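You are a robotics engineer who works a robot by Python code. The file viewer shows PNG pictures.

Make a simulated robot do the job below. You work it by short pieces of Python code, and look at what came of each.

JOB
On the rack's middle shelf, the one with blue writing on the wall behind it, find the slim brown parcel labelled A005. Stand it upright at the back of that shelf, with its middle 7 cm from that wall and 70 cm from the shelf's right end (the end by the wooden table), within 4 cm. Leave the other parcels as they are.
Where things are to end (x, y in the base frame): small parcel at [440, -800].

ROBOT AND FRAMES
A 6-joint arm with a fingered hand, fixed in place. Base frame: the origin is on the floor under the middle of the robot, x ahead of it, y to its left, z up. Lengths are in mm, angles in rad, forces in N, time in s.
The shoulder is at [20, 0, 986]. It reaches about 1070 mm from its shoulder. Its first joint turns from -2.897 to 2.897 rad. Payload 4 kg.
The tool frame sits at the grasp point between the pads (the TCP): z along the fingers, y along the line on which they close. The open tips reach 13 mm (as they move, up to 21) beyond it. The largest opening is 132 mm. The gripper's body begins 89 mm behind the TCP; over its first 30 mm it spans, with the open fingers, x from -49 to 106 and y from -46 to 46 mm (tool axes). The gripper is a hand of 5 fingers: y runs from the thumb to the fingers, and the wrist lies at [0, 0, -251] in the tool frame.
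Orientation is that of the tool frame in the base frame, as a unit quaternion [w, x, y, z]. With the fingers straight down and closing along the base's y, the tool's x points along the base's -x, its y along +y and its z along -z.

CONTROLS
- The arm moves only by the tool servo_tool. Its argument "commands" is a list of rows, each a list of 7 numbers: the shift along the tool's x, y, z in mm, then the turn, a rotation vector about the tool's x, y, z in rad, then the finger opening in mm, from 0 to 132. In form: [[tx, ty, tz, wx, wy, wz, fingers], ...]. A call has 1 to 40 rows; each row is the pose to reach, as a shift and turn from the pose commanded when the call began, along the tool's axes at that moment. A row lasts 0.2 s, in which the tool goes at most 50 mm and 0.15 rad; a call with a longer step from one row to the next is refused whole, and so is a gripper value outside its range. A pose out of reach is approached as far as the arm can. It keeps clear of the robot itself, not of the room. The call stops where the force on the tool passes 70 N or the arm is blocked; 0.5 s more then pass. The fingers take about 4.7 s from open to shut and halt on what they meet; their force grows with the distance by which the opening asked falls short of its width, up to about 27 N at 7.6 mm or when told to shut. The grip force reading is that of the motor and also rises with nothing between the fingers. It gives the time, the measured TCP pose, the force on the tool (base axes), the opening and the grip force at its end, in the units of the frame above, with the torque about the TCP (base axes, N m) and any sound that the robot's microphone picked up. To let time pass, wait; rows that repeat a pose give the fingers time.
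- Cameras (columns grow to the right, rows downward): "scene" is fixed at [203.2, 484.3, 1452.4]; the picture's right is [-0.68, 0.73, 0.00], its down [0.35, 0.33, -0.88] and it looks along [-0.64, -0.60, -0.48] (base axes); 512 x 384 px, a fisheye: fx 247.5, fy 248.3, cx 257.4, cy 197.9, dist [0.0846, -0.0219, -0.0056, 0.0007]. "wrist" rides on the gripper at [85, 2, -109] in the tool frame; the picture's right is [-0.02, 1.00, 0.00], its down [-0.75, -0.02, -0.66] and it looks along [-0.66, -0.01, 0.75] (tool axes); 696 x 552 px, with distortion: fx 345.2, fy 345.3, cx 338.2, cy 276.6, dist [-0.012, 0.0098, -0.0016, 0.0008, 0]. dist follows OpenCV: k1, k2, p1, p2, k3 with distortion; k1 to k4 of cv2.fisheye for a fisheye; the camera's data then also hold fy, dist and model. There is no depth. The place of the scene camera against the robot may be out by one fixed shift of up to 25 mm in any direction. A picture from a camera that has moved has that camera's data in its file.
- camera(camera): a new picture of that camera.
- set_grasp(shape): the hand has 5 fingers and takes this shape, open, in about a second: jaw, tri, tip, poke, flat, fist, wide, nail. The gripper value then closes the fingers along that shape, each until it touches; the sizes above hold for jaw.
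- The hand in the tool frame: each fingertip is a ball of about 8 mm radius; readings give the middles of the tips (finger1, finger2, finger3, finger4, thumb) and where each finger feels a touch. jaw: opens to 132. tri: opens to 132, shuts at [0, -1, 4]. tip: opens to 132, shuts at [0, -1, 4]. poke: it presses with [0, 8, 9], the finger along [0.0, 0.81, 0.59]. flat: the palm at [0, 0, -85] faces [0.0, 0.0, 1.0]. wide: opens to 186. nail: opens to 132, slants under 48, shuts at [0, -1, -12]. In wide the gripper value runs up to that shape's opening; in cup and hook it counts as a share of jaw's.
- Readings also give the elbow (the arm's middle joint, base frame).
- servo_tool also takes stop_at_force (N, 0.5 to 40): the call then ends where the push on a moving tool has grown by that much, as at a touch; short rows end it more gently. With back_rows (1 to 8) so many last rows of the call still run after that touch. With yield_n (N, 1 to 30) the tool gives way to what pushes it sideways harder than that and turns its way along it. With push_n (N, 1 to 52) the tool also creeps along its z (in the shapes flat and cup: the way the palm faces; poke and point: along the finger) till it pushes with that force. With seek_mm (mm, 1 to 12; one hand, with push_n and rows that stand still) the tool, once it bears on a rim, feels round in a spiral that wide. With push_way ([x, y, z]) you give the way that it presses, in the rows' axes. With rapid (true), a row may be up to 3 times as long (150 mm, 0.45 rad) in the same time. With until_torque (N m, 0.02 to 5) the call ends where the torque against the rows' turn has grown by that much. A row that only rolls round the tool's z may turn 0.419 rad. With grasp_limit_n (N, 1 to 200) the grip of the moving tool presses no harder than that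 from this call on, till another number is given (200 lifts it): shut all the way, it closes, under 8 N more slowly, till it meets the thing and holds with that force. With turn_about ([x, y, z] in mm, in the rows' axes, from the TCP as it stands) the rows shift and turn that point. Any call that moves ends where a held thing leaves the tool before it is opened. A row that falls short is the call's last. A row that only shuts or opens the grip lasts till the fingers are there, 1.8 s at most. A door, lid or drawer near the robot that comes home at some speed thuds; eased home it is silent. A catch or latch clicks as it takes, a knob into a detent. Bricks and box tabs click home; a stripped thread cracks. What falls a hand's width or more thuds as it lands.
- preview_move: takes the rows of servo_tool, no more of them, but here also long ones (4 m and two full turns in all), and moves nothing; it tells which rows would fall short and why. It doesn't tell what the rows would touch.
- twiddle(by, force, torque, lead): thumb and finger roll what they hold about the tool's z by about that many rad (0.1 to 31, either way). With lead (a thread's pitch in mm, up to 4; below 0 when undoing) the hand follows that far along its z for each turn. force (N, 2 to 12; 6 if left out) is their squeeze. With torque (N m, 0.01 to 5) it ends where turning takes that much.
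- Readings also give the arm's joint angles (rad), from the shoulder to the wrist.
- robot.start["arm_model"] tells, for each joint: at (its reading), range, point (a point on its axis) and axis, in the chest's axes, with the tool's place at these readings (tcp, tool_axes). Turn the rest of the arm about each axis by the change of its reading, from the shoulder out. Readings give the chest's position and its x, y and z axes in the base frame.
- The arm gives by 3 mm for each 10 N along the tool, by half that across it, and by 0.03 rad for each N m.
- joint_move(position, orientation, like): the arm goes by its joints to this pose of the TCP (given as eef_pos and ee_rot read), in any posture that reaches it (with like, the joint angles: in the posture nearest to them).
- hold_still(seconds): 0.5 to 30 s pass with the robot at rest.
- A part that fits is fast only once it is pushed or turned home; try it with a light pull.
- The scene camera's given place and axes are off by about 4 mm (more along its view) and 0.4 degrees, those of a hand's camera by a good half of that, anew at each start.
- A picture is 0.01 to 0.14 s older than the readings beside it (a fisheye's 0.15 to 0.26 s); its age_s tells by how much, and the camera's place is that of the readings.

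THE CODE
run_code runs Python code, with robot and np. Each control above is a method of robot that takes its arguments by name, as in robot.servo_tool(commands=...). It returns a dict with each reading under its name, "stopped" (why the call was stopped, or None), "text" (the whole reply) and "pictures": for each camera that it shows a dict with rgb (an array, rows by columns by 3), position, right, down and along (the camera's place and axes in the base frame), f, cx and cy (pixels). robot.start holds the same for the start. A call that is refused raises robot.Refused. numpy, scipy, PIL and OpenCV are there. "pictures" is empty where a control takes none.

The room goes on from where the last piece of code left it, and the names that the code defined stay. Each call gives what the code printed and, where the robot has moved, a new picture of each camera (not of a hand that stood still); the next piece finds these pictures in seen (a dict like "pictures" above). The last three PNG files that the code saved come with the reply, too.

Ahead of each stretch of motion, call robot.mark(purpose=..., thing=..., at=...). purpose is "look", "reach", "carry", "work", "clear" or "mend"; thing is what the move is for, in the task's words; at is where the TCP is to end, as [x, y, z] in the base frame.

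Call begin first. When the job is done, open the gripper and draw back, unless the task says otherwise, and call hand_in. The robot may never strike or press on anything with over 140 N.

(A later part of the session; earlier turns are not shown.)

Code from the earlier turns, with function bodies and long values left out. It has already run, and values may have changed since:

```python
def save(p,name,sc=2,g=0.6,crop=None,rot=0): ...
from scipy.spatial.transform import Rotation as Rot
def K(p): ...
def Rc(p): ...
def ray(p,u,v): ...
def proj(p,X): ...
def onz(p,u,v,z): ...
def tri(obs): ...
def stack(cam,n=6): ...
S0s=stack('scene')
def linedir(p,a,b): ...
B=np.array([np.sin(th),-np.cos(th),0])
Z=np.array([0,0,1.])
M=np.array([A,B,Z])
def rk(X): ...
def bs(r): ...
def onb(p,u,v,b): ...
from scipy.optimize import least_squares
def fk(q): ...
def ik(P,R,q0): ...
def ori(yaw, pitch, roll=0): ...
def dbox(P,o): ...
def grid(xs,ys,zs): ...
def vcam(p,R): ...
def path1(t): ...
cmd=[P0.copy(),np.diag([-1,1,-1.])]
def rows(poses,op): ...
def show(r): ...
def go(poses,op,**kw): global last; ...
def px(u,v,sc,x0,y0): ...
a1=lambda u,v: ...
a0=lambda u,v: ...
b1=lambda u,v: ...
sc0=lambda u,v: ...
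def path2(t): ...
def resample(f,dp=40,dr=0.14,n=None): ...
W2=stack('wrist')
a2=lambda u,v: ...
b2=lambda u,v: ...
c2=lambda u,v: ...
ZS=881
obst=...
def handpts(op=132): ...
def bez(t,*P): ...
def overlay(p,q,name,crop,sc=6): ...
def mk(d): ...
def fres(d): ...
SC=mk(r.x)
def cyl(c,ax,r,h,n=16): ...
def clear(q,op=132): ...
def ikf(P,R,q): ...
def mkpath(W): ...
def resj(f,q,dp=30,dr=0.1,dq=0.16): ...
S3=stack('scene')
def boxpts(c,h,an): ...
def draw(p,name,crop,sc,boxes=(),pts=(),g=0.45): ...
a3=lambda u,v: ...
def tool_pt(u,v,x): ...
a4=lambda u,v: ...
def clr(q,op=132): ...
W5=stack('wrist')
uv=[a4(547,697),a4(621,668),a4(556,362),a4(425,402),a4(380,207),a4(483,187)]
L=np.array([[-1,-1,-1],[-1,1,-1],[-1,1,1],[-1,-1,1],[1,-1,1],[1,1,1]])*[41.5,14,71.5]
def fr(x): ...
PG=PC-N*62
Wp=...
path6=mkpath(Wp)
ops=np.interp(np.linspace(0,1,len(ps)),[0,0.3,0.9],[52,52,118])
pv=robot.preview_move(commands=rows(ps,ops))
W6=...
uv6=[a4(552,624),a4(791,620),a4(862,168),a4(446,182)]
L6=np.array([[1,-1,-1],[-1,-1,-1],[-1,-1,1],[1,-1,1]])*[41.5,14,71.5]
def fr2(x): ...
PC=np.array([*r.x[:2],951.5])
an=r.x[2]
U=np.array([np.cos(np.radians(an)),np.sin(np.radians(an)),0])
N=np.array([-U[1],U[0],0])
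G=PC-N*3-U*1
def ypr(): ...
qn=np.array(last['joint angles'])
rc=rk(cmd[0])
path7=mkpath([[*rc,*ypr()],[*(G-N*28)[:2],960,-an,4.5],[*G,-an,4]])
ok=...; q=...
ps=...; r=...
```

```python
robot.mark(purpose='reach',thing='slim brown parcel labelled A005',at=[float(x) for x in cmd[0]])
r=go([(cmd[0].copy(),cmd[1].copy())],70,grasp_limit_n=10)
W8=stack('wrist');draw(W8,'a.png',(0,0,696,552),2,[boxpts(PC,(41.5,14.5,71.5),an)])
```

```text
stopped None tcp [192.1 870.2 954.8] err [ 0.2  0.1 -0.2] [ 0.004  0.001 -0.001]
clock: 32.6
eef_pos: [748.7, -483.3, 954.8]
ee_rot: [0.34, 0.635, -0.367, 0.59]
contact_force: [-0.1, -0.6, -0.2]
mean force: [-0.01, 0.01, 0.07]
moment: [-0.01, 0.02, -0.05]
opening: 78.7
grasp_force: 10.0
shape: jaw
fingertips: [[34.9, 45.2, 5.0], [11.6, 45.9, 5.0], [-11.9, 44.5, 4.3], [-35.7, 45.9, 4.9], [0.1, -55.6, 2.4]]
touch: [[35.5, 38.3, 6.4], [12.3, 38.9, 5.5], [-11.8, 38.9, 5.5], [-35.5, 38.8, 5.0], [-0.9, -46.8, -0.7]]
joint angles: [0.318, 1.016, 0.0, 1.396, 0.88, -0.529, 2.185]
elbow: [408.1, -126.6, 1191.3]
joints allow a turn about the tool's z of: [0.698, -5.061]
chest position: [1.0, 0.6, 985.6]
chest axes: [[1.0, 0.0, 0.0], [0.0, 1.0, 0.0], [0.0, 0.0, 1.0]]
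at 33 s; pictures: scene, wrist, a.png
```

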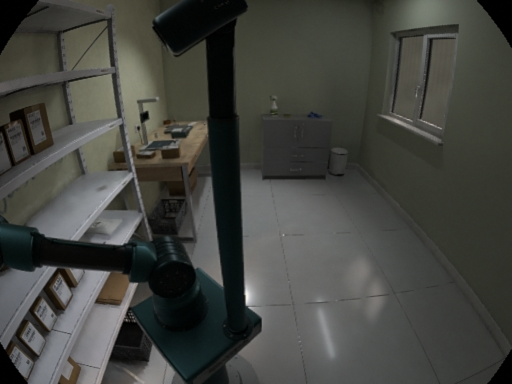

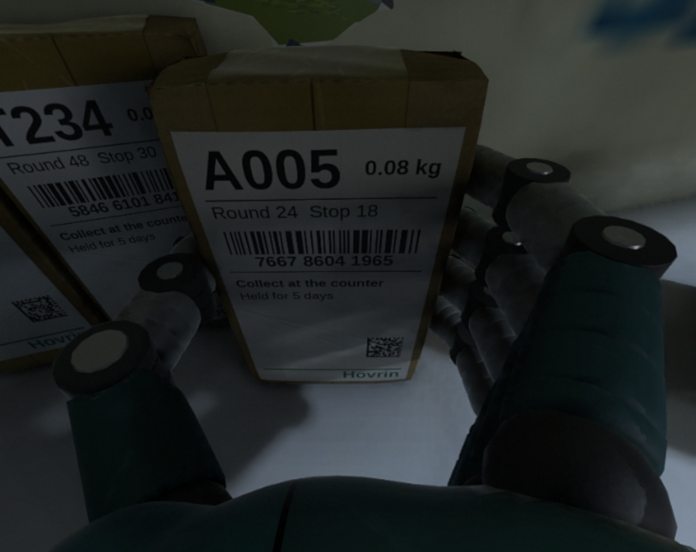

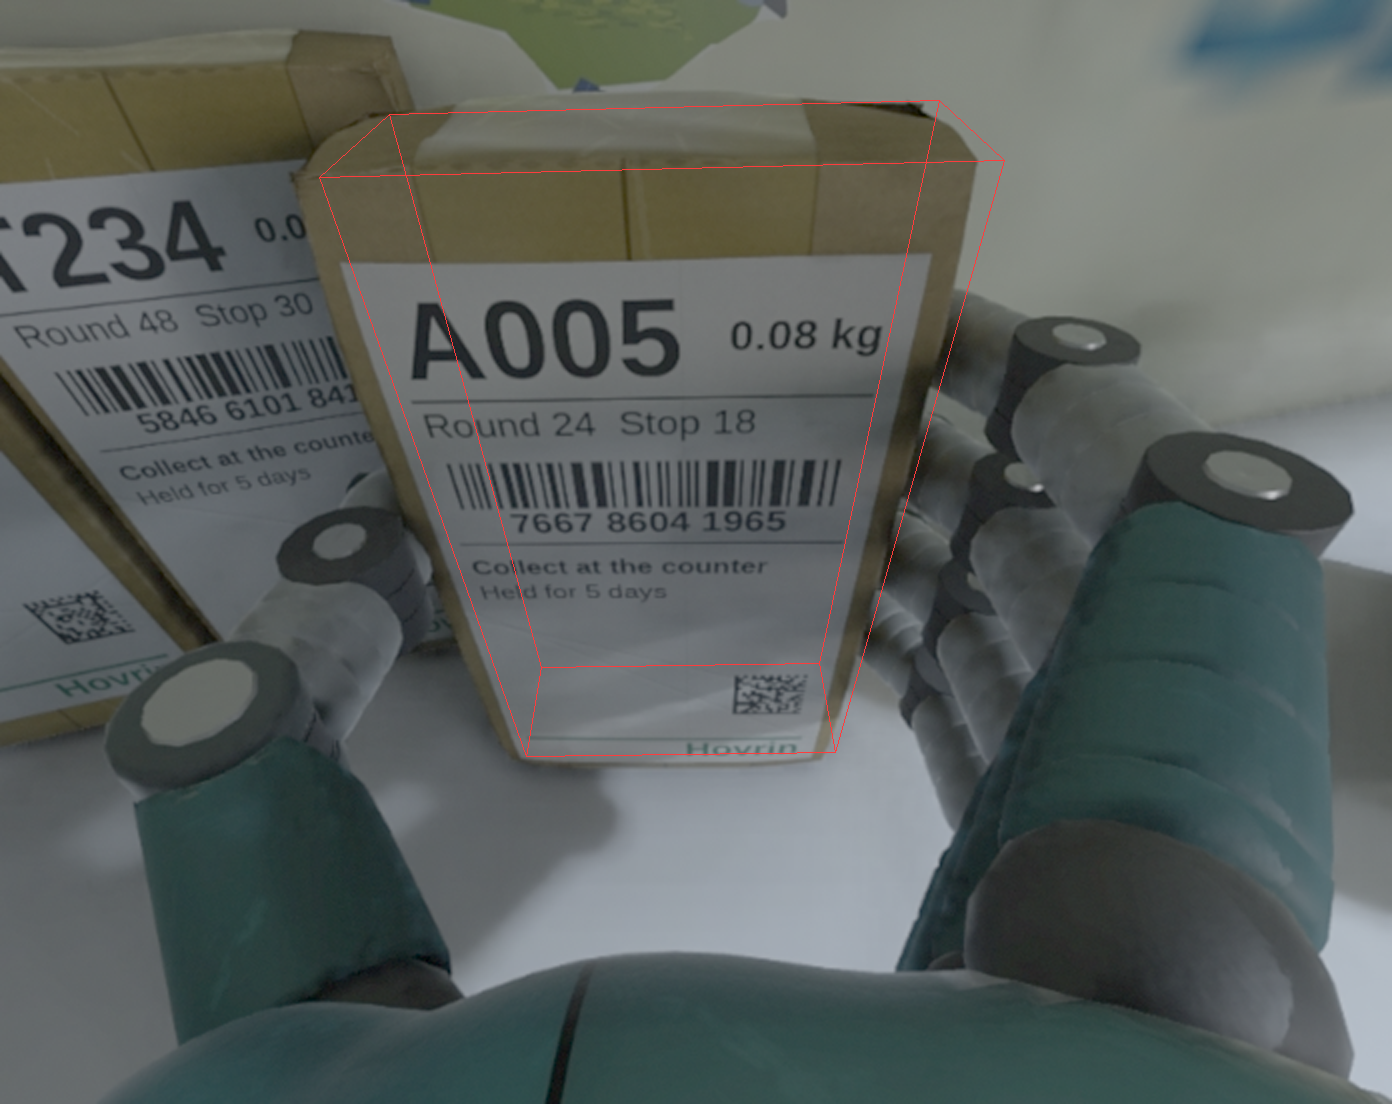

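```python
PC=PC+U*3.3
held=(boxpts(PC,(43,15,72),an)@M-cmd[0])@cmd[1];hc=held.mean(0);print(hc)
obst.pop('A',None)
qn=np.array(last['joint angles']);rc=rk(cmd[0])
Rt=ori(0,4);T=np.array([-250,877,951.5])-rk(Rt@hc);print(T)
Wp=[[*rc,*ypr()],[190,862,985,-14.6,3.5],[172,828,1042,-14,1],[110,798,1062,-12,-1],[-40,790,1064,-10,-1],[-185,800,1062,-8,-1],[-238,835,1035,-4,2],[T[0],T[1]-3,T[2]+28,0,4],[T[0],T[1],T[2]+12,0,4]]
path8=mkpath(Wp);q=qn
for t in np.linspace(0,1,26):
    p,R=path8(t);q,e=ikf(p,R,q);H=(held@R.T+p)@M.T
    print(round(t,2),rk(p).round(),q.round(2),round(e),clear(q,84),'parcel',{k:int(dbox(H,o).min()) for k,o in obst.items() if k in('box','T')})
```

```text
[-3.282 -4.3    3.237]
[-254.3  874.   955. ]
0.0 [192. 870. 955.] [ 0.32  1.02  0.    1.4   0.88 -0.54  2.19] 0 {'shelf': (29, 33), 'upper': (115, 62), 'wall': (49, 207), 'box': (105, 190), 'T': (19, 177)} parcel {'box': 149, 'T': 15}
0.04 [191. 864. 979.] [ 0.32  0.97  0.    1.43  0.88 -0.53  2.18] 0 {'shelf': (52, 56), 'upper': (92, 52), 'wall': (55, 214), 'box': (102, 192), 'T': (25, 184)} parcel {'box': 145, 'T': 21}
0.08 [ 187.  854. 1002.] [ 0.31  0.92  0.    1.47  0.89 -0.54  2.18] 0 {'shelf': (74, 76), 'upper': (71, 47), 'wall': (65, 223), 'box': (98, 197), 'T': (35, 193)} parcel {'box': 138, 'T': 29}
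0.12 [ 181.  841. 1025.] [ 0.31  0.87  0.    1.53  0.9  -0.56  2.19] 0 {'shelf': (96, 95), 'upper': (50, 48), 'wall': (79, 237), 'box': (94, 202), 'T': (49, 207)} parcel {'box': 128, 'T': 42}
0.16 [ 172.  828. 1042.] [ 0.32  0.83  0.    1.59  0.91 -0.59  2.21] 0 {'shelf': (111, 107), 'upper': (36, 43), 'wall': (92, 250), 'box': (91, 205), 'T': (62, 221)} parcel {'box': 116, 'T': 55}
0.2 [ 157.  816. 1051.] [ 0.33  0.79  0.    1.67  0.92 -0.64  2.23] 0 {'shelf': (119, 112), 'upper': (29, 38), 'wall': (105, 263), 'box': (83, 201), 'T': (78, 235)} parcel {'box': 99, 'T': 71}
0.24 [ 133.  804. 1059.] [ 0.37  0.75  0.    1.75  0.9  -0.7   2.25] 0 {'shelf': (125, 116), 'upper': (23, 34), 'wall': (117, 275), 'box': (70, 193), 'T': (99, 252)} parcel {'box': 75, 'T': 92}
0.28 [ 109.  798. 1062.] [ 0.41  0.72  0.    1.8   0.87 -0.76  2.24] 0 {'shelf': (127, 118), 'upper': (20, 32), 'wall': (124, 282), 'box': (60, 182), 'T': (118, 264)} parcel {'box': 53, 'T': 112}
0.32 [  85.  796. 1063.] [ 0.46  0.7   0.    1.84  0.82 -0.8   2.22] 0 {'shelf': (128, 119), 'upper': (19, 29), 'wall': (127, 285), 'box': (54, 169), 'T': (134, 274)} parcel {'box': 33, 'T': 131}
0.36 [  61.  794. 1063.] [ 0.51  0.68  0.    1.87  0.76 -0.84  2.18] 0 {'shelf': (128, 120), 'upper': (19, 25), 'wall': (129, 287), 'box': (53, 156), 'T': (153, 285)} parcel {'box': 22, 'T': 151}
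0.4 [  36.  792. 1064.] [ 0.56  0.66  0.    1.89  0.69 -0.88  2.13] 0 {'shelf': (129, 121), 'upper': (18, 22), 'wall': (131, 289), 'box': (53, 142), 'T': (172, 298)} parcel {'box': 22, 'T': 173}
0.44 [  11.  791. 1064.] [ 0.62  0.65  0.    1.91  0.61 -0.92  2.07] 0 {'shelf': (129, 123), 'upper': (18, 19), 'wall': (132, 290), 'box': (54, 128), 'T': (193, 312)} parcel {'box': 22, 'T': 195}
0.48 [ -14.  790. 1064.] [ 0.69  0.64  0.    1.92  0.5  -0.95  1.98] 0 {'shelf': (129, 125), 'upper': (18, 16), 'wall': (133, 291), 'box': (50, 115), 'T': (213, 327)} parcel {'box': 22, 'T': 218}
0.52 [ -39.  790. 1064.] [ 0.75  0.63  0.    1.93  0.38 -0.97  1.89] 0 {'shelf': (129, 128), 'upper': (18, 15), 'wall': (134, 291), 'box': (46, 102), 'T': (233, 342)} parcel {'box': 22, 'T': 241}
0.56 [ -65.  790. 1064.] [ 0.82  0.62  0.    1.93  0.25 -0.98  1.78] 0 {'shelf': (129, 131), 'upper': (18, 14), 'wall': (134, 291), 'box': (46, 90), 'T': (254, 359)} parcel {'box': 22, 'T': 264}
0.6 [ -90.  791. 1064.] [ 0.89  0.62  0.    1.92  0.11 -0.99  1.66] 0 {'shelf': (129, 133), 'upper': (18, 13), 'wall': (133, 290), 'box': (46, 83), 'T': (274, 376)} parcel {'box': 22, 'T': 288}
0.64 [-116.  793. 1064.] [ 0.96  0.63  0.    1.9  -0.03 -0.98  1.55] 0 {'shelf': (129, 133), 'upper': (18, 13), 'wall': (132, 289), 'box': (45, 80), 'T': (295, 393)} parcel {'box': 22, 'T': 312}
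0.68 [-141.  795. 1063.] [ 1.03  0.64  0.    1.88 -0.15 -0.96  1.45] 0 {'shelf': (128, 132), 'upper': (19, 14), 'wall': (130, 287), 'box': (45, 83), 'T': (316, 411)} parcel {'box': 21, 'T': 336}
0.72 [-165.  797. 1063.] [ 1.09  0.66  0.    1.85 -0.26 -0.94  1.36] 0 {'shelf': (128, 130), 'upper': (19, 15), 'wall': (128, 285), 'box': (45, 90), 'T': (337, 429)} parcel {'box': 23, 'T': 358}
0.76 [-187.  800. 1062.] [ 1.15  0.68  0.    1.81 -0.36 -0.91  1.29] 0 {'shelf': (127, 127), 'upper': (20, 17), 'wall': (125, 282), 'box': (47, 100), 'T': (356, 445)} parcel {'box': 32, 'T': 378}
0.8 [-209.  810. 1056.] [ 1.2   0.72  0.    1.75 -0.44 -0.85  1.23] 0 {'shelf': (123, 122), 'upper': (25, 19), 'wall': (117, 273), 'box': (49, 108), 'T': (374, 461)} parcel {'box': 48, 'T': 398}
0.84 [-229.  825. 1044.] [ 1.23  0.77  0.    1.66 -0.51 -0.77  1.2 ] 0 {'shelf': (114, 116), 'upper': (33, 24), 'wall': (104, 258), 'box': (48, 111), 'T': (388, 473)} parcel {'box': 67, 'T': 414}
0.88 [-241.  839. 1031.] [ 1.26  0.81  0.    1.59 -0.55 -0.71  1.18] 0 {'shelf': (102, 107), 'upper': (44, 34), 'wall': (91, 244), 'box': (48, 108), 'T': (397, 481)} parcel {'box': 84, 'T': 424}
0.92 [-249.  855. 1012.] [ 1.27  0.87  0.    1.5  -0.59 -0.65  1.16] 0 {'shelf': (85, 92), 'upper': (60, 44), 'wall': (75, 229), 'box': (55, 102), 'T': (403, 486)} parcel {'box': 99, 'T': 430}
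0.96 [-254.  868.  991.] [ 1.28  0.93  0.    1.43 -0.61 -0.62  1.15] 0 {'shelf': (64, 73), 'upper': (80, 47), 'wall': (60, 215), 'box': (63, 94), 'T': (406, 488)} parcel {'box': 111, 'T': 433}
1.0 [-254.  874.  967.] [ 1.28  0.98  0.    1.4  -0.62 -0.63  1.13] 0 {'shelf': (41, 49), 'upper': (103, 54), 'wall': (54, 209), 'box': (63, 87), 'T': (405, 487)} parcel {'box': 115, 'T': 433}
at 33 s; pictures: none, as the robot has not moved
```

```python
Wp=[[*rc,*ypr()],[190,862,985,-14.6,3.5],[172,822,1040,-14,1],[105,780,1062,-12,-1],[-40,765,1065,-10,-1],[-185,778,1062,-8,-1],[-238,828,1032,-4,2],[T[0],T[1]-3,T[2]+28,0,4],[T[0],T[1],T[2]+12,0,4]]
path8=mkpath(Wp);q=qn;mins={}
for t in np.linspace(0,1,51):
    p,R=path8(t);q,e=ikf(p,R,q);H=(held@R.T+p)@M.T;c=clear(q,84);c['pbox']=(int(dbox(H,obst['box']).min()),)*2
    for k,v in c.items(): mins[k]=np.minimum(mins.get(k,v),v)
print(mins)
ps=resj(lambda t:path8(0.25*t),qn,20,0.06,0.15);print(len(ps),rk(ps[-1][0]))
robot.mark(purpose='carry',thing='slim brown parcel labelled A005',at=[float(x) for x in bs(T)])
r=go(ps,70)
W9=stack('wrist');draw(W9,'a.png',(0,0,696,552),2,[(held@cmd[1].T+cmd[0])@M.T,boxpts(*obst['box'])])
```

```text
{'shelf': array([29, 33]), 'upper': array([17, 26]), 'wall': array([ 49, 207]), 'box': array([46, 87]), 'T': array([ 19, 177]), 'pbox': array([21, 21])}
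10 [ 127.844  788.308 1058.914]
stopped None tcp [ 128.7  786.9 1059.1] err [-0.4  1.6  0.2] [ 0.001  0.006 -0.006]
clock: 35.0
eef_pos: [645.0, -468.7, 1059.1]
ee_rot: [0.347, 0.616, -0.341, 0.62]
contact_force: [-0.6, 0.3, -0.9]
moment: [0.0, 0.0, -0.03]
opening: 77.8
grasp_force: 9.6
shape: jaw
fingertips: [[35.0, 44.4, 5.7], [11.6, 45.2, 5.2], [-11.9, 44.5, 4.3], [-34.9, 44.7, 5.2], [0.1, -55.6, 2.4]]
touch: [[35.0, 39.9, 5.9], [11.4, 39.7, 5.1], [-11.5, 39.9, 5.0], [-35.9, 39.1, 4.9], [0.6, -47.8, -2.0]]
joint angles: [0.358, 0.728, 0.0, 1.803, 0.941, -0.714, 2.29]
elbow: [333.7, -116.7, 1297.9]
joints allow a turn about the tool's z of: [0.698, -5.236]
chest position: [1.0, 0.6, 985.6]
chest axes: [[1.0, 0.0, 0.0], [0.0, 1.0, 0.0], [0.0, 0.0, 1.0]]
at 35 s; pictures: scene, wrist, a.png
```

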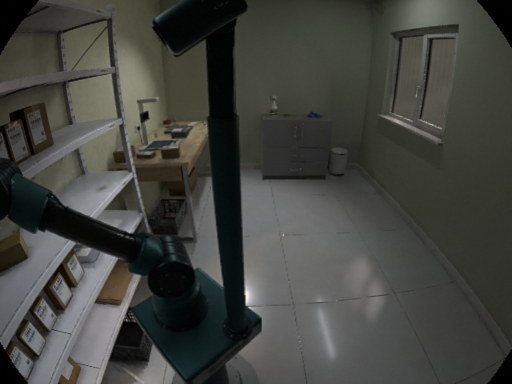

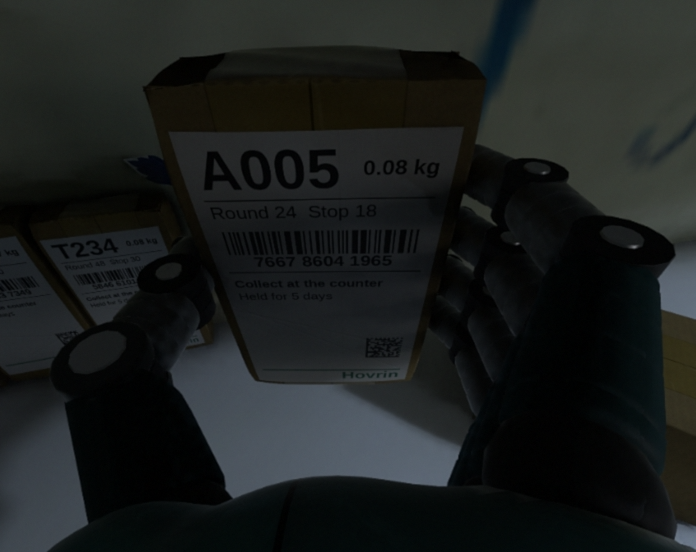

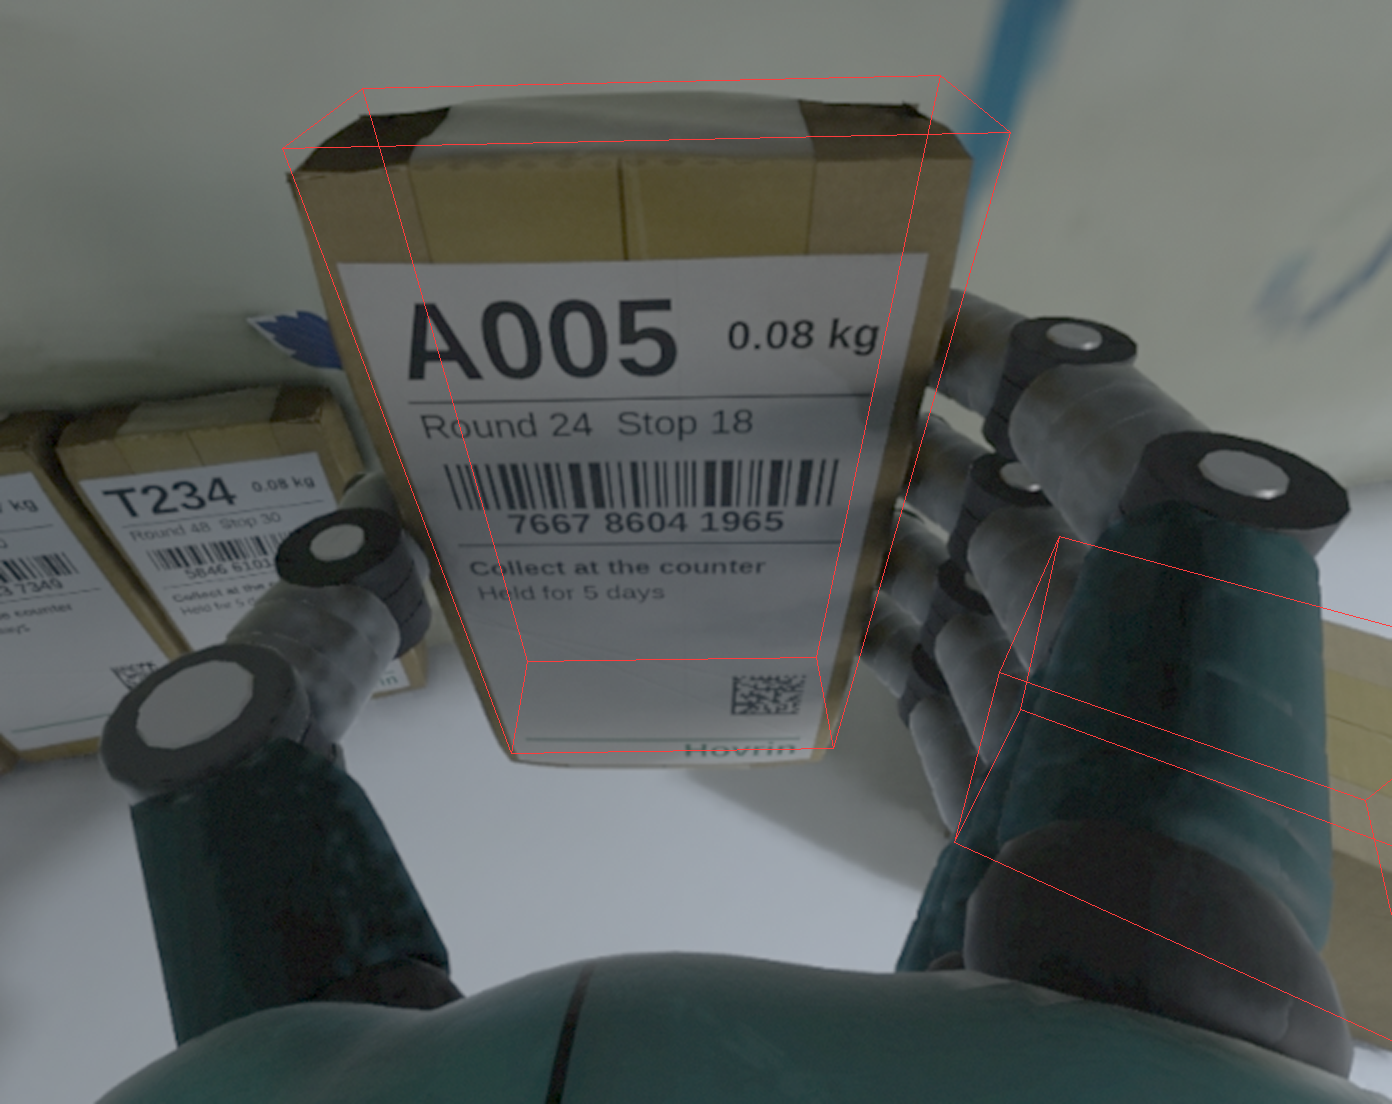

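```python
qn=np.array(last['joint angles'])
ps=resj(lambda t:path8(0.25+0.75*t),qn,22,0.06,0.15);print(len(ps))
pv=robot.preview_move(commands=rows(ps,70));print(pv['text'])
if 'every row is in reach' in pv['text']:
    robot.mark(purpose='carry',thing='slim brown parcel labelled A005',at=[float(x) for x in bs(T)])
    r=go(ps,70)
    W10=stack('wrist');draw(W10,'a.png',(0,0,696,552),2,[boxpts(*obst['box'])],[(a_,946,880) for a_ in range(-550,0,50)])
```

```text
23
every row is in reach
fingertips at the last pose, as now bent (base frame): [[408.0, -837.0, 1002.0], [406.0, -836.0, 979.0], [405.0, -834.0, 955.0], [404.0, -833.0, 932.0], [475.0, -763.0, 967.0]]
stopped None tcp [-255.6  872.8  967.3] err [-1.7 -0.1  0.3] [0.001 0.005 0.003]
clock: 40.0
eef_pos: [432.4, -800.1, 967.3]
ee_rot: [0.262, 0.677, -0.28, 0.628]
contact_force: [0.1, 0.3, -0.2]
moment: [-0.04, 0.02, 0.04]
opening: 77.8
grasp_force: 9.7
shape: jaw
fingertips: [[35.0, 44.4, 5.7], [11.6, 45.2, 5.2], [-11.9, 44.5, 4.3], [-34.9, 44.7, 5.2], [0.1, -55.6, 2.4]]
touch: [[35.4, 39.4, 6.5], [12.2, 38.6, 4.7], [-11.3, 38.5, 4.8], [-34.6, 39.4, 5.3], [-0.1, -48.5, -1.8]]
joint angles: [1.281, 0.977, 0.0, 1.407, -0.621, -0.628, 1.129]
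elbow: [133.5, -380.3, 1206.2]
joints allow a turn about the tool's z of: [1.745, -4.014]
chest position: [1.0, 0.6, 985.6]
chest axes: [[1.0, 0.0, 0.0], [0.0, 1.0, 0.0], [0.0, 0.0, 1.0]]
at 40 s; pictures: scene, wrist, a.png
```

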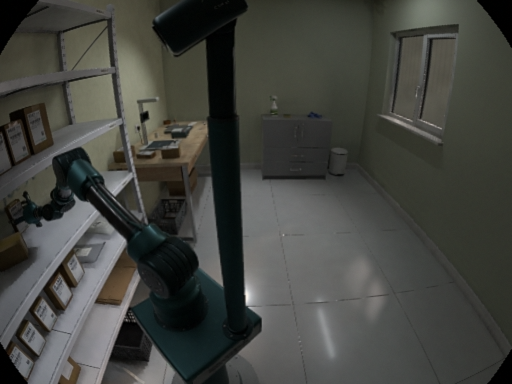

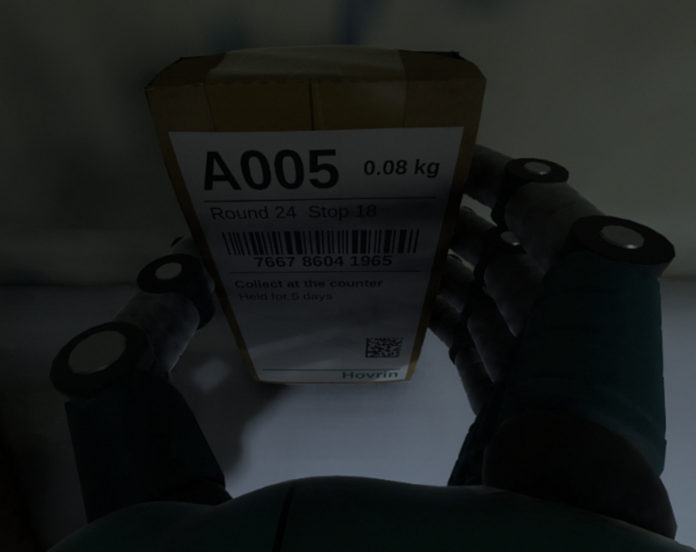

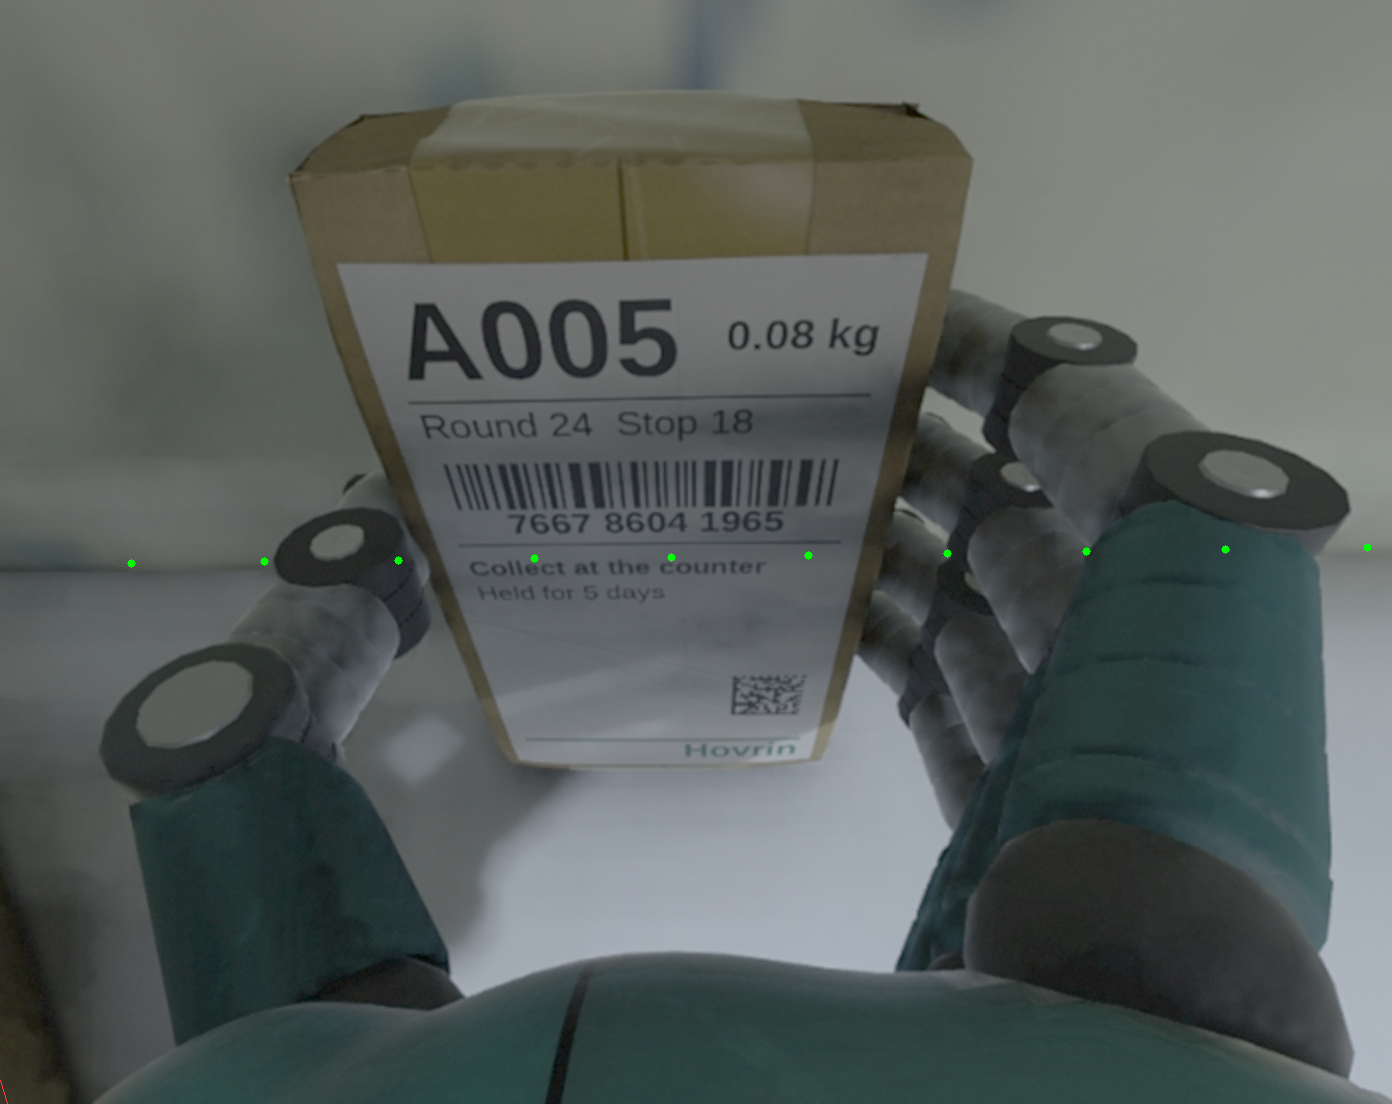

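```python
p0=cmd[0].copy();ps=[(p0-Z*d,cmd[1].copy()) for d in (3,6,8.5,10,11,12,13,14)]
robot.mark(purpose='carry',thing='slim brown parcel labelled A005',at=[float(x) for x in bs(T)])
r=go(ps,70,stop_at_force=2.5)
S11=stack('scene')
a=np.concatenate([S0s['rgb'][190:290,0:70],S11['rgb'][190:290,0:70]],1);save(a,'a.png',10)
```

```text
stopped stopped in row 8: the force on the tool changed by as much as was asked; the commanded pose now lies on the row's line, as far along as the tool got tcp [-255.1  874.2  955.8] err [0. 0. 0.] [0. 0. 0.]
clock: 42.2
eef_pos: [433.7, -800.8, 955.8]
ee_rot: [0.262, 0.677, -0.28, 0.629]
contact_force: [-0.1, -0.1, 0.5]
moment: [0.01, -0.03, 0.02]
opening: 77.8
grasp_force: 10.2
shape: jaw
fingertips: [[35.0, 44.4, 5.7], [11.6, 45.2, 5.2], [-11.9, 44.5, 4.3], [-34.9, 44.7, 5.2], [0.1, -55.6, 2.4]]
touch: [[34.9, 38.9, 6.3], [11.7, 39.2, 4.8], [-11.5, 38.7, 5.7], [-35.4, 38.6, 5.0], [0.1, -48.1, -1.5]]
joint angles: [1.281, 0.997, 0.0, 1.403, -0.628, -0.641, 1.121]
elbow: [137.1, -388.7, 1201.2]
joints allow a turn about the tool's z of: [1.745, -4.014]
chest position: [1.0, 0.6, 985.6]
chest axes: [[1.0, 0.0, 0.0], [0.0, 1.0, 0.0], [0.0, 0.0, 1.0]]
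stopped in row 8: the force on the tool changed by as much as was asked; the commanded pose now lies on the row's line, as far along as the tool got
at 42 s; pictures: scene, wrist, a.png
```

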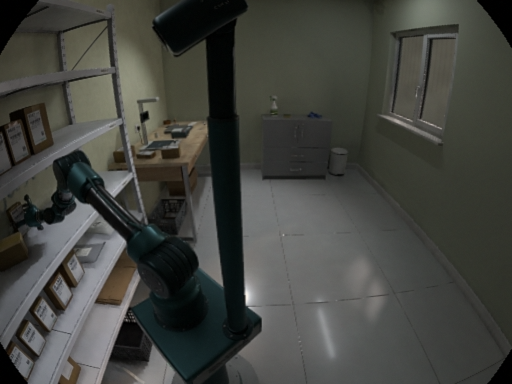

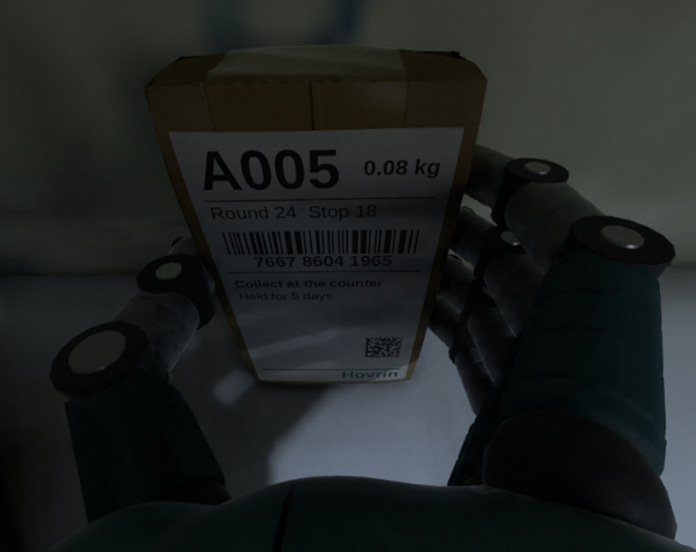

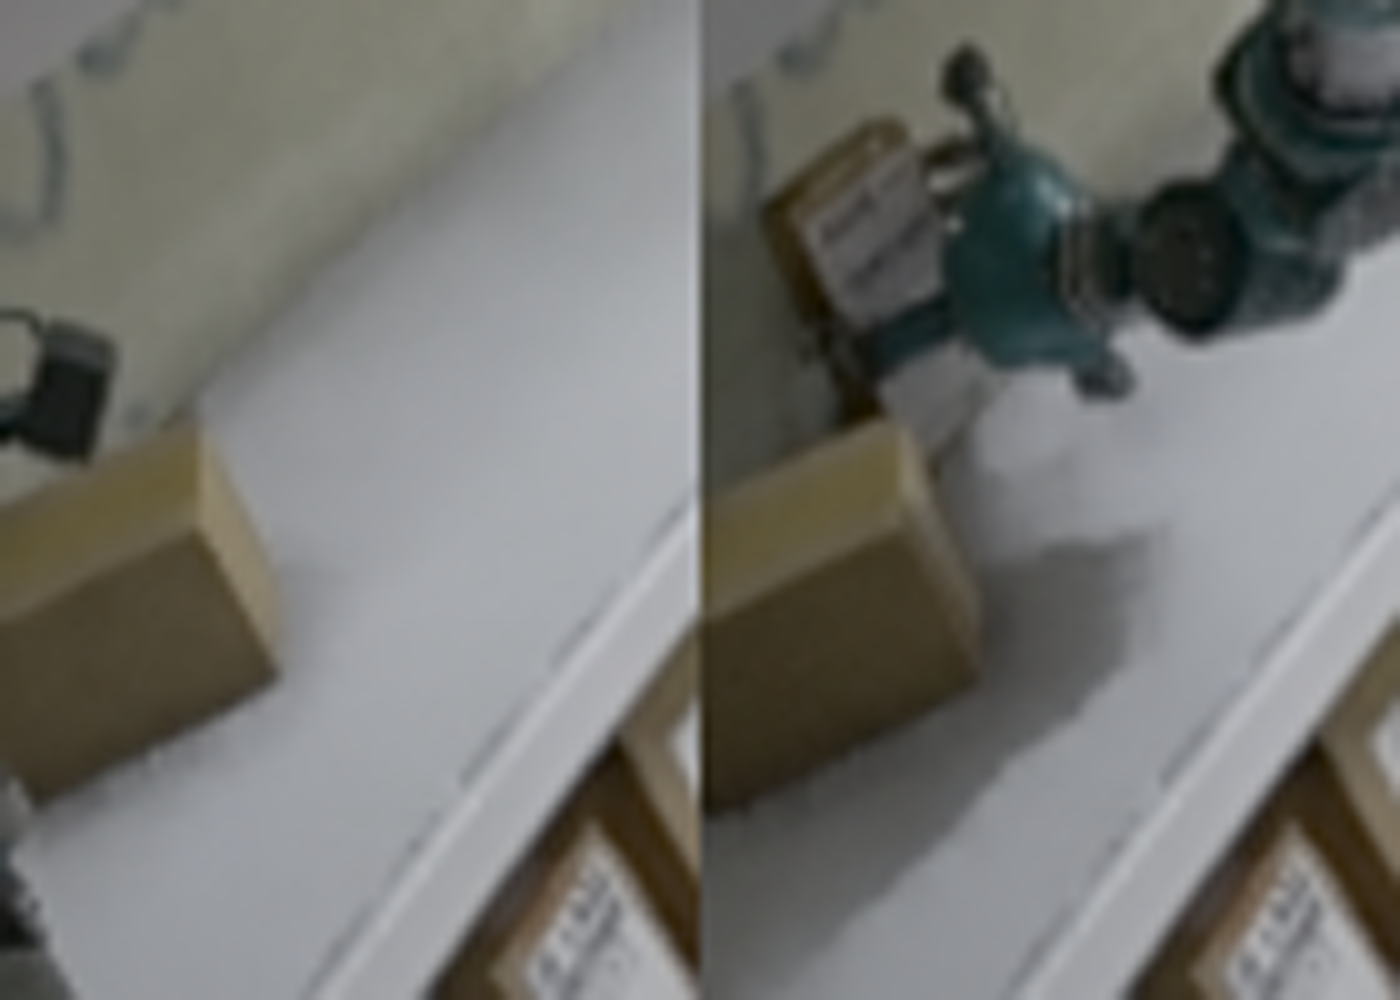

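```python
robot.mark(purpose='clear',thing='slim brown parcel labelled A005',at=[float(x) for x in cmd[0]])
r=go([(cmd[0].copy(),cmd[1].copy())],116)
```

```text
stopped None tcp [-255.1  874.2  955.7] err [ 0.   0.  -0.1] [ 0.     0.001 -0.003]
clock: 44.0
eef_pos: [433.7, -800.8, 955.7]
ee_rot: [0.263, 0.677, -0.281, 0.628]
contact_force: [-0.2, -0.7, 0.0]
mean force: [-0.08, -0.06, 0.32]
moment: [0.0, -0.03, 0.03]
opening: 115.3
grasp_force: 0.0
shape: jaw
fingertips: [[34.7, 65.8, 5.4], [12.3, 66.0, 4.9], [-11.2, 65.8, 5.1], [-35.3, 66.3, 6.1], [0.2, -69.4, 3.6]]
joint angles: [1.281, 0.997, 0.0, 1.403, -0.628, -0.641, 1.119]
elbow: [137.1, -388.7, 1201.2]
joints allow a turn about the tool's z of: [1.745, -4.014]
chest position: [1.0, 0.6, 985.6]
chest axes: [[1.0, 0.0, 0.0], [0.0, 1.0, 0.0], [0.0, 0.0, 1.0]]
at 44 s; pictures: scene, wrist
```

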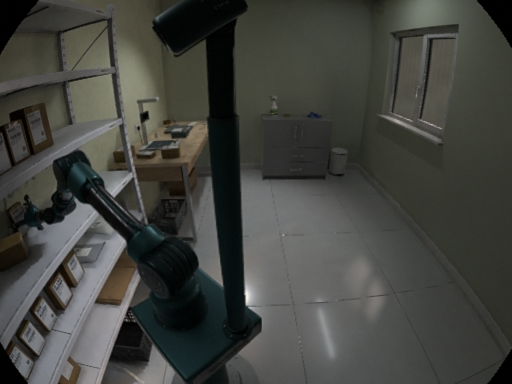

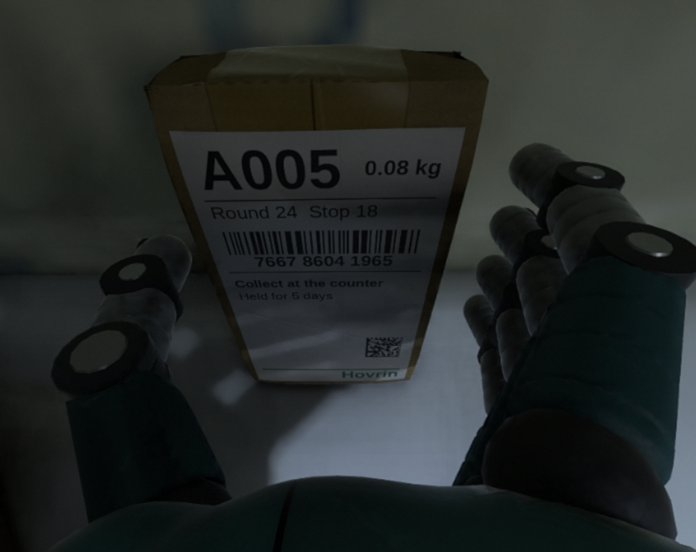

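```python
qn=np.array(last['joint angles']);rc=rk(cmd[0])
obst['A']=((-250,877,951.5),(43,15,72),0);obst['box']=((-64,773,ZS+42),(74,52,42),42)
path9=mkpath([[*rc,*ypr()],[-255,830,966,0,4],[-266,770,995,0,4],[-272,680,1010,0,4]]);q=qn;mins={}
for t in np.linspace(0,1,31):
    p,R=path9(t);q,e=ikf(p,R,q)
    for k,v in clear(q,116).items(): mins[k]=np.minimum(mins.get(k,v),v)
print(mins,q)
ps=resj(path9,qn,22,0.06,0.15)
pv=robot.preview_move(commands=rows(ps,116));print(pv['text'])
if 'every row is in reach' in pv['text'] and min(v.min() for v in mins.values())>=8:
    robot.mark(purpose='clear',thing='slim brown parcel labelled A005',at=[float(x) for x in ps[-1][0]])
    r=go(ps,116)
    W12=stack('wrist');draw(W12,'a.png',(0,0,696,552),2,[boxpts((-250,878,951.5),(41.5,14.5,71.5),0)],[(a_,946,880) for a_ in range(-550,0,50)])
    S12=stack('scene');save(np.concatenate([S3['rgb'][60:384,0:170],S12['rgb'][60:384,0:170]],1),'b.png',4)
```

```text
{'shelf': array([29, 38]), 'upper': array([60, 60]), 'wall': array([ 54, 209]), 'box': array([18, 81]), 'T': array([397, 488]), 'A': array([ 11, 126])} [ 1.544  0.734  0.     1.986 -1.084 -0.689  0.629]
every row is in reach
fingertips at the last pose, as now bent (base frame): [[243.0, -725.0, 1044.0], [242.0, -724.0, 1021.0], [241.0, -722.0, 997.0], [241.0, -722.0, 974.0], [337.0, -627.0, 1009.0]]
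stopped None tcp [-270.8  680.4 1009. ] err [ 1.1  0.6 -1. ] [-0.001 -0.005 -0.009]
clock: 46.7
eef_pos: [286.2, -674.0, 1009.0]
ee_rot: [0.265, 0.672, -0.285, 0.63]
contact_force: [0.4, 0.1, 0.3]
moment: [0.04, 0.0, 0.01]
opening: 115.1
grasp_force: 0.0
shape: jaw
fingertips: [[34.7, 65.8, 5.4], [12.3, 66.1, 6.3], [-11.9, 65.6, 5.9], [-35.3, 66.3, 6.1], [0.2, -69.4, 3.6]]
joint angles: [1.541, 0.735, 0.0, 1.995, -1.087, -0.702, 0.627]
elbow: [30.5, -336.8, 1297.7]
joints allow a turn about the tool's z of: [2.269, -3.491]
chest position: [1.0, 0.6, 985.6]
chest axes: [[1.0, 0.0, 0.0], [0.0, 1.0, 0.0], [0.0, 0.0, 1.0]]
at 47 s; pictures: scene, wrist, a.png, b.png
```

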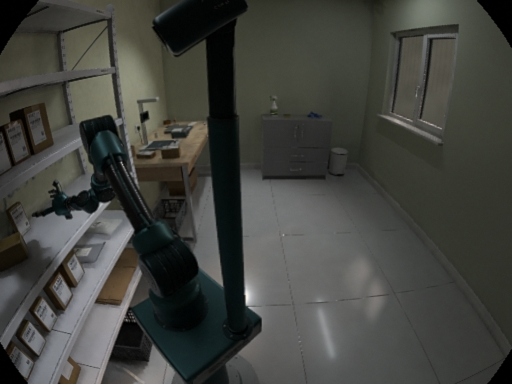

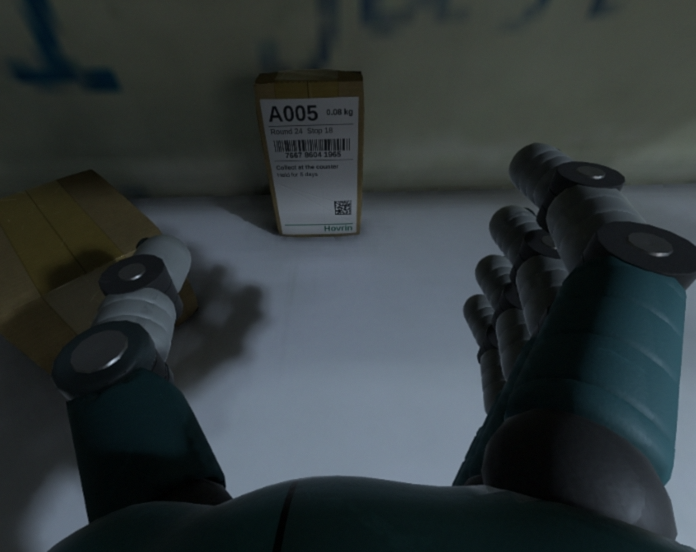

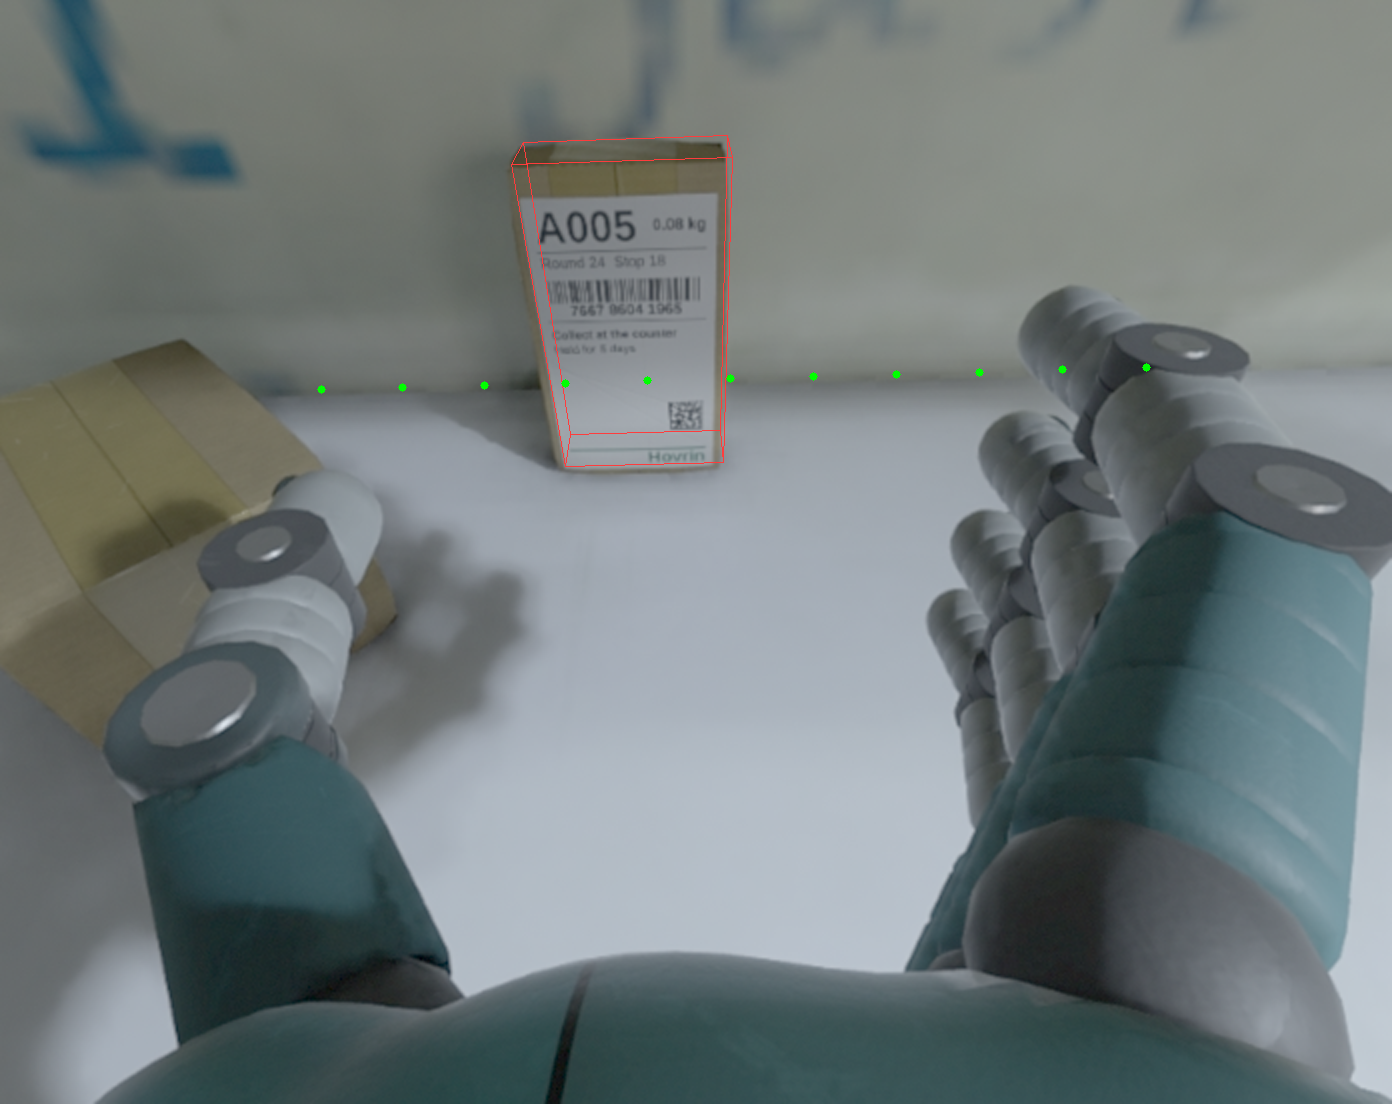

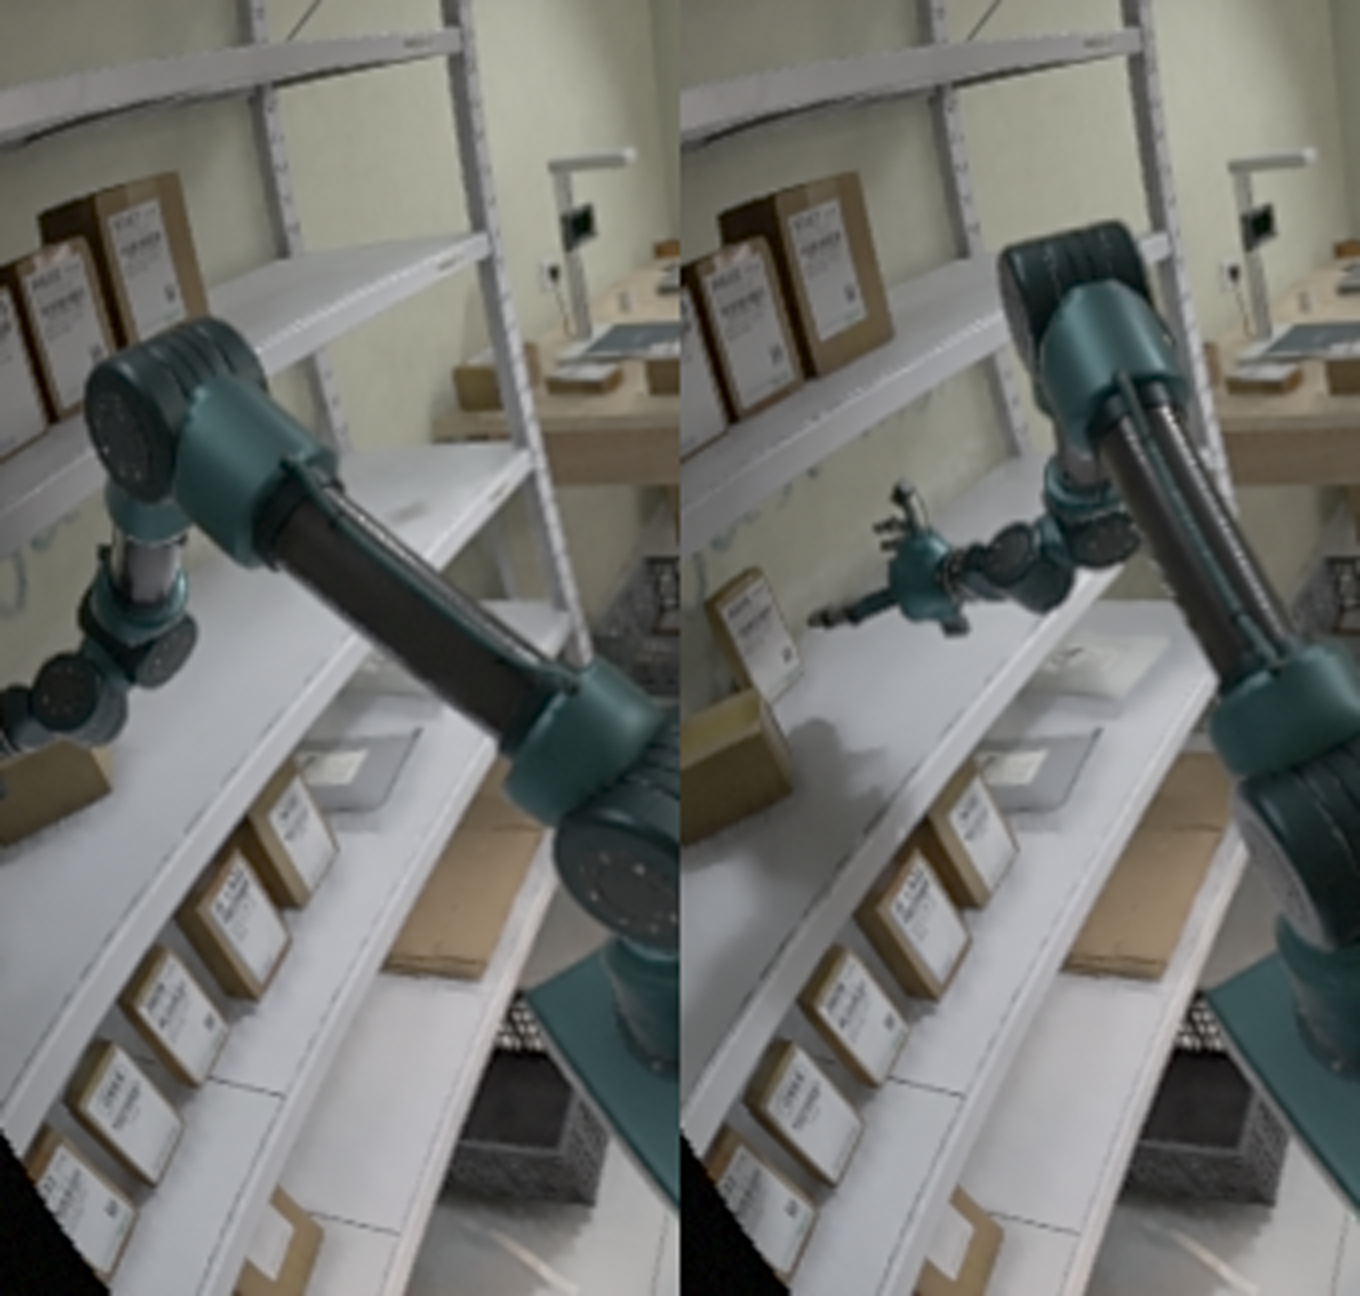

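```python
f=(onz(W12,*a4(560,471),880)+onz(W12,*a4(720,468),880))/2;c=f+B*14.5
print('centre base',c,'rack',rk(c),'to wall',rk(onz(W12,*a4(450,392),880))[1]-rk(c)[1],'to right end',rk(c)[0]-rk(onz(SC,*c2(700,665),881))[0])
print('T234 corner before',rk(onz(W2,*a2(470,1250),880)),'after',rk(onz(W9,*a4(422,688),880)))
```

```text
centre base [ 438.265 -795.366  880.   ] rack [-248.064  873.584  880.   ] to wall 65.38331166007333 to right end 720.8396480922546
T234 corner before [225.791 915.854 880.   ] after [230.043 912.174 880.   ]
at 47 s; pictures: none, as the robot has not moved
```

Request:
hand_in()

```text
Handed in.
```

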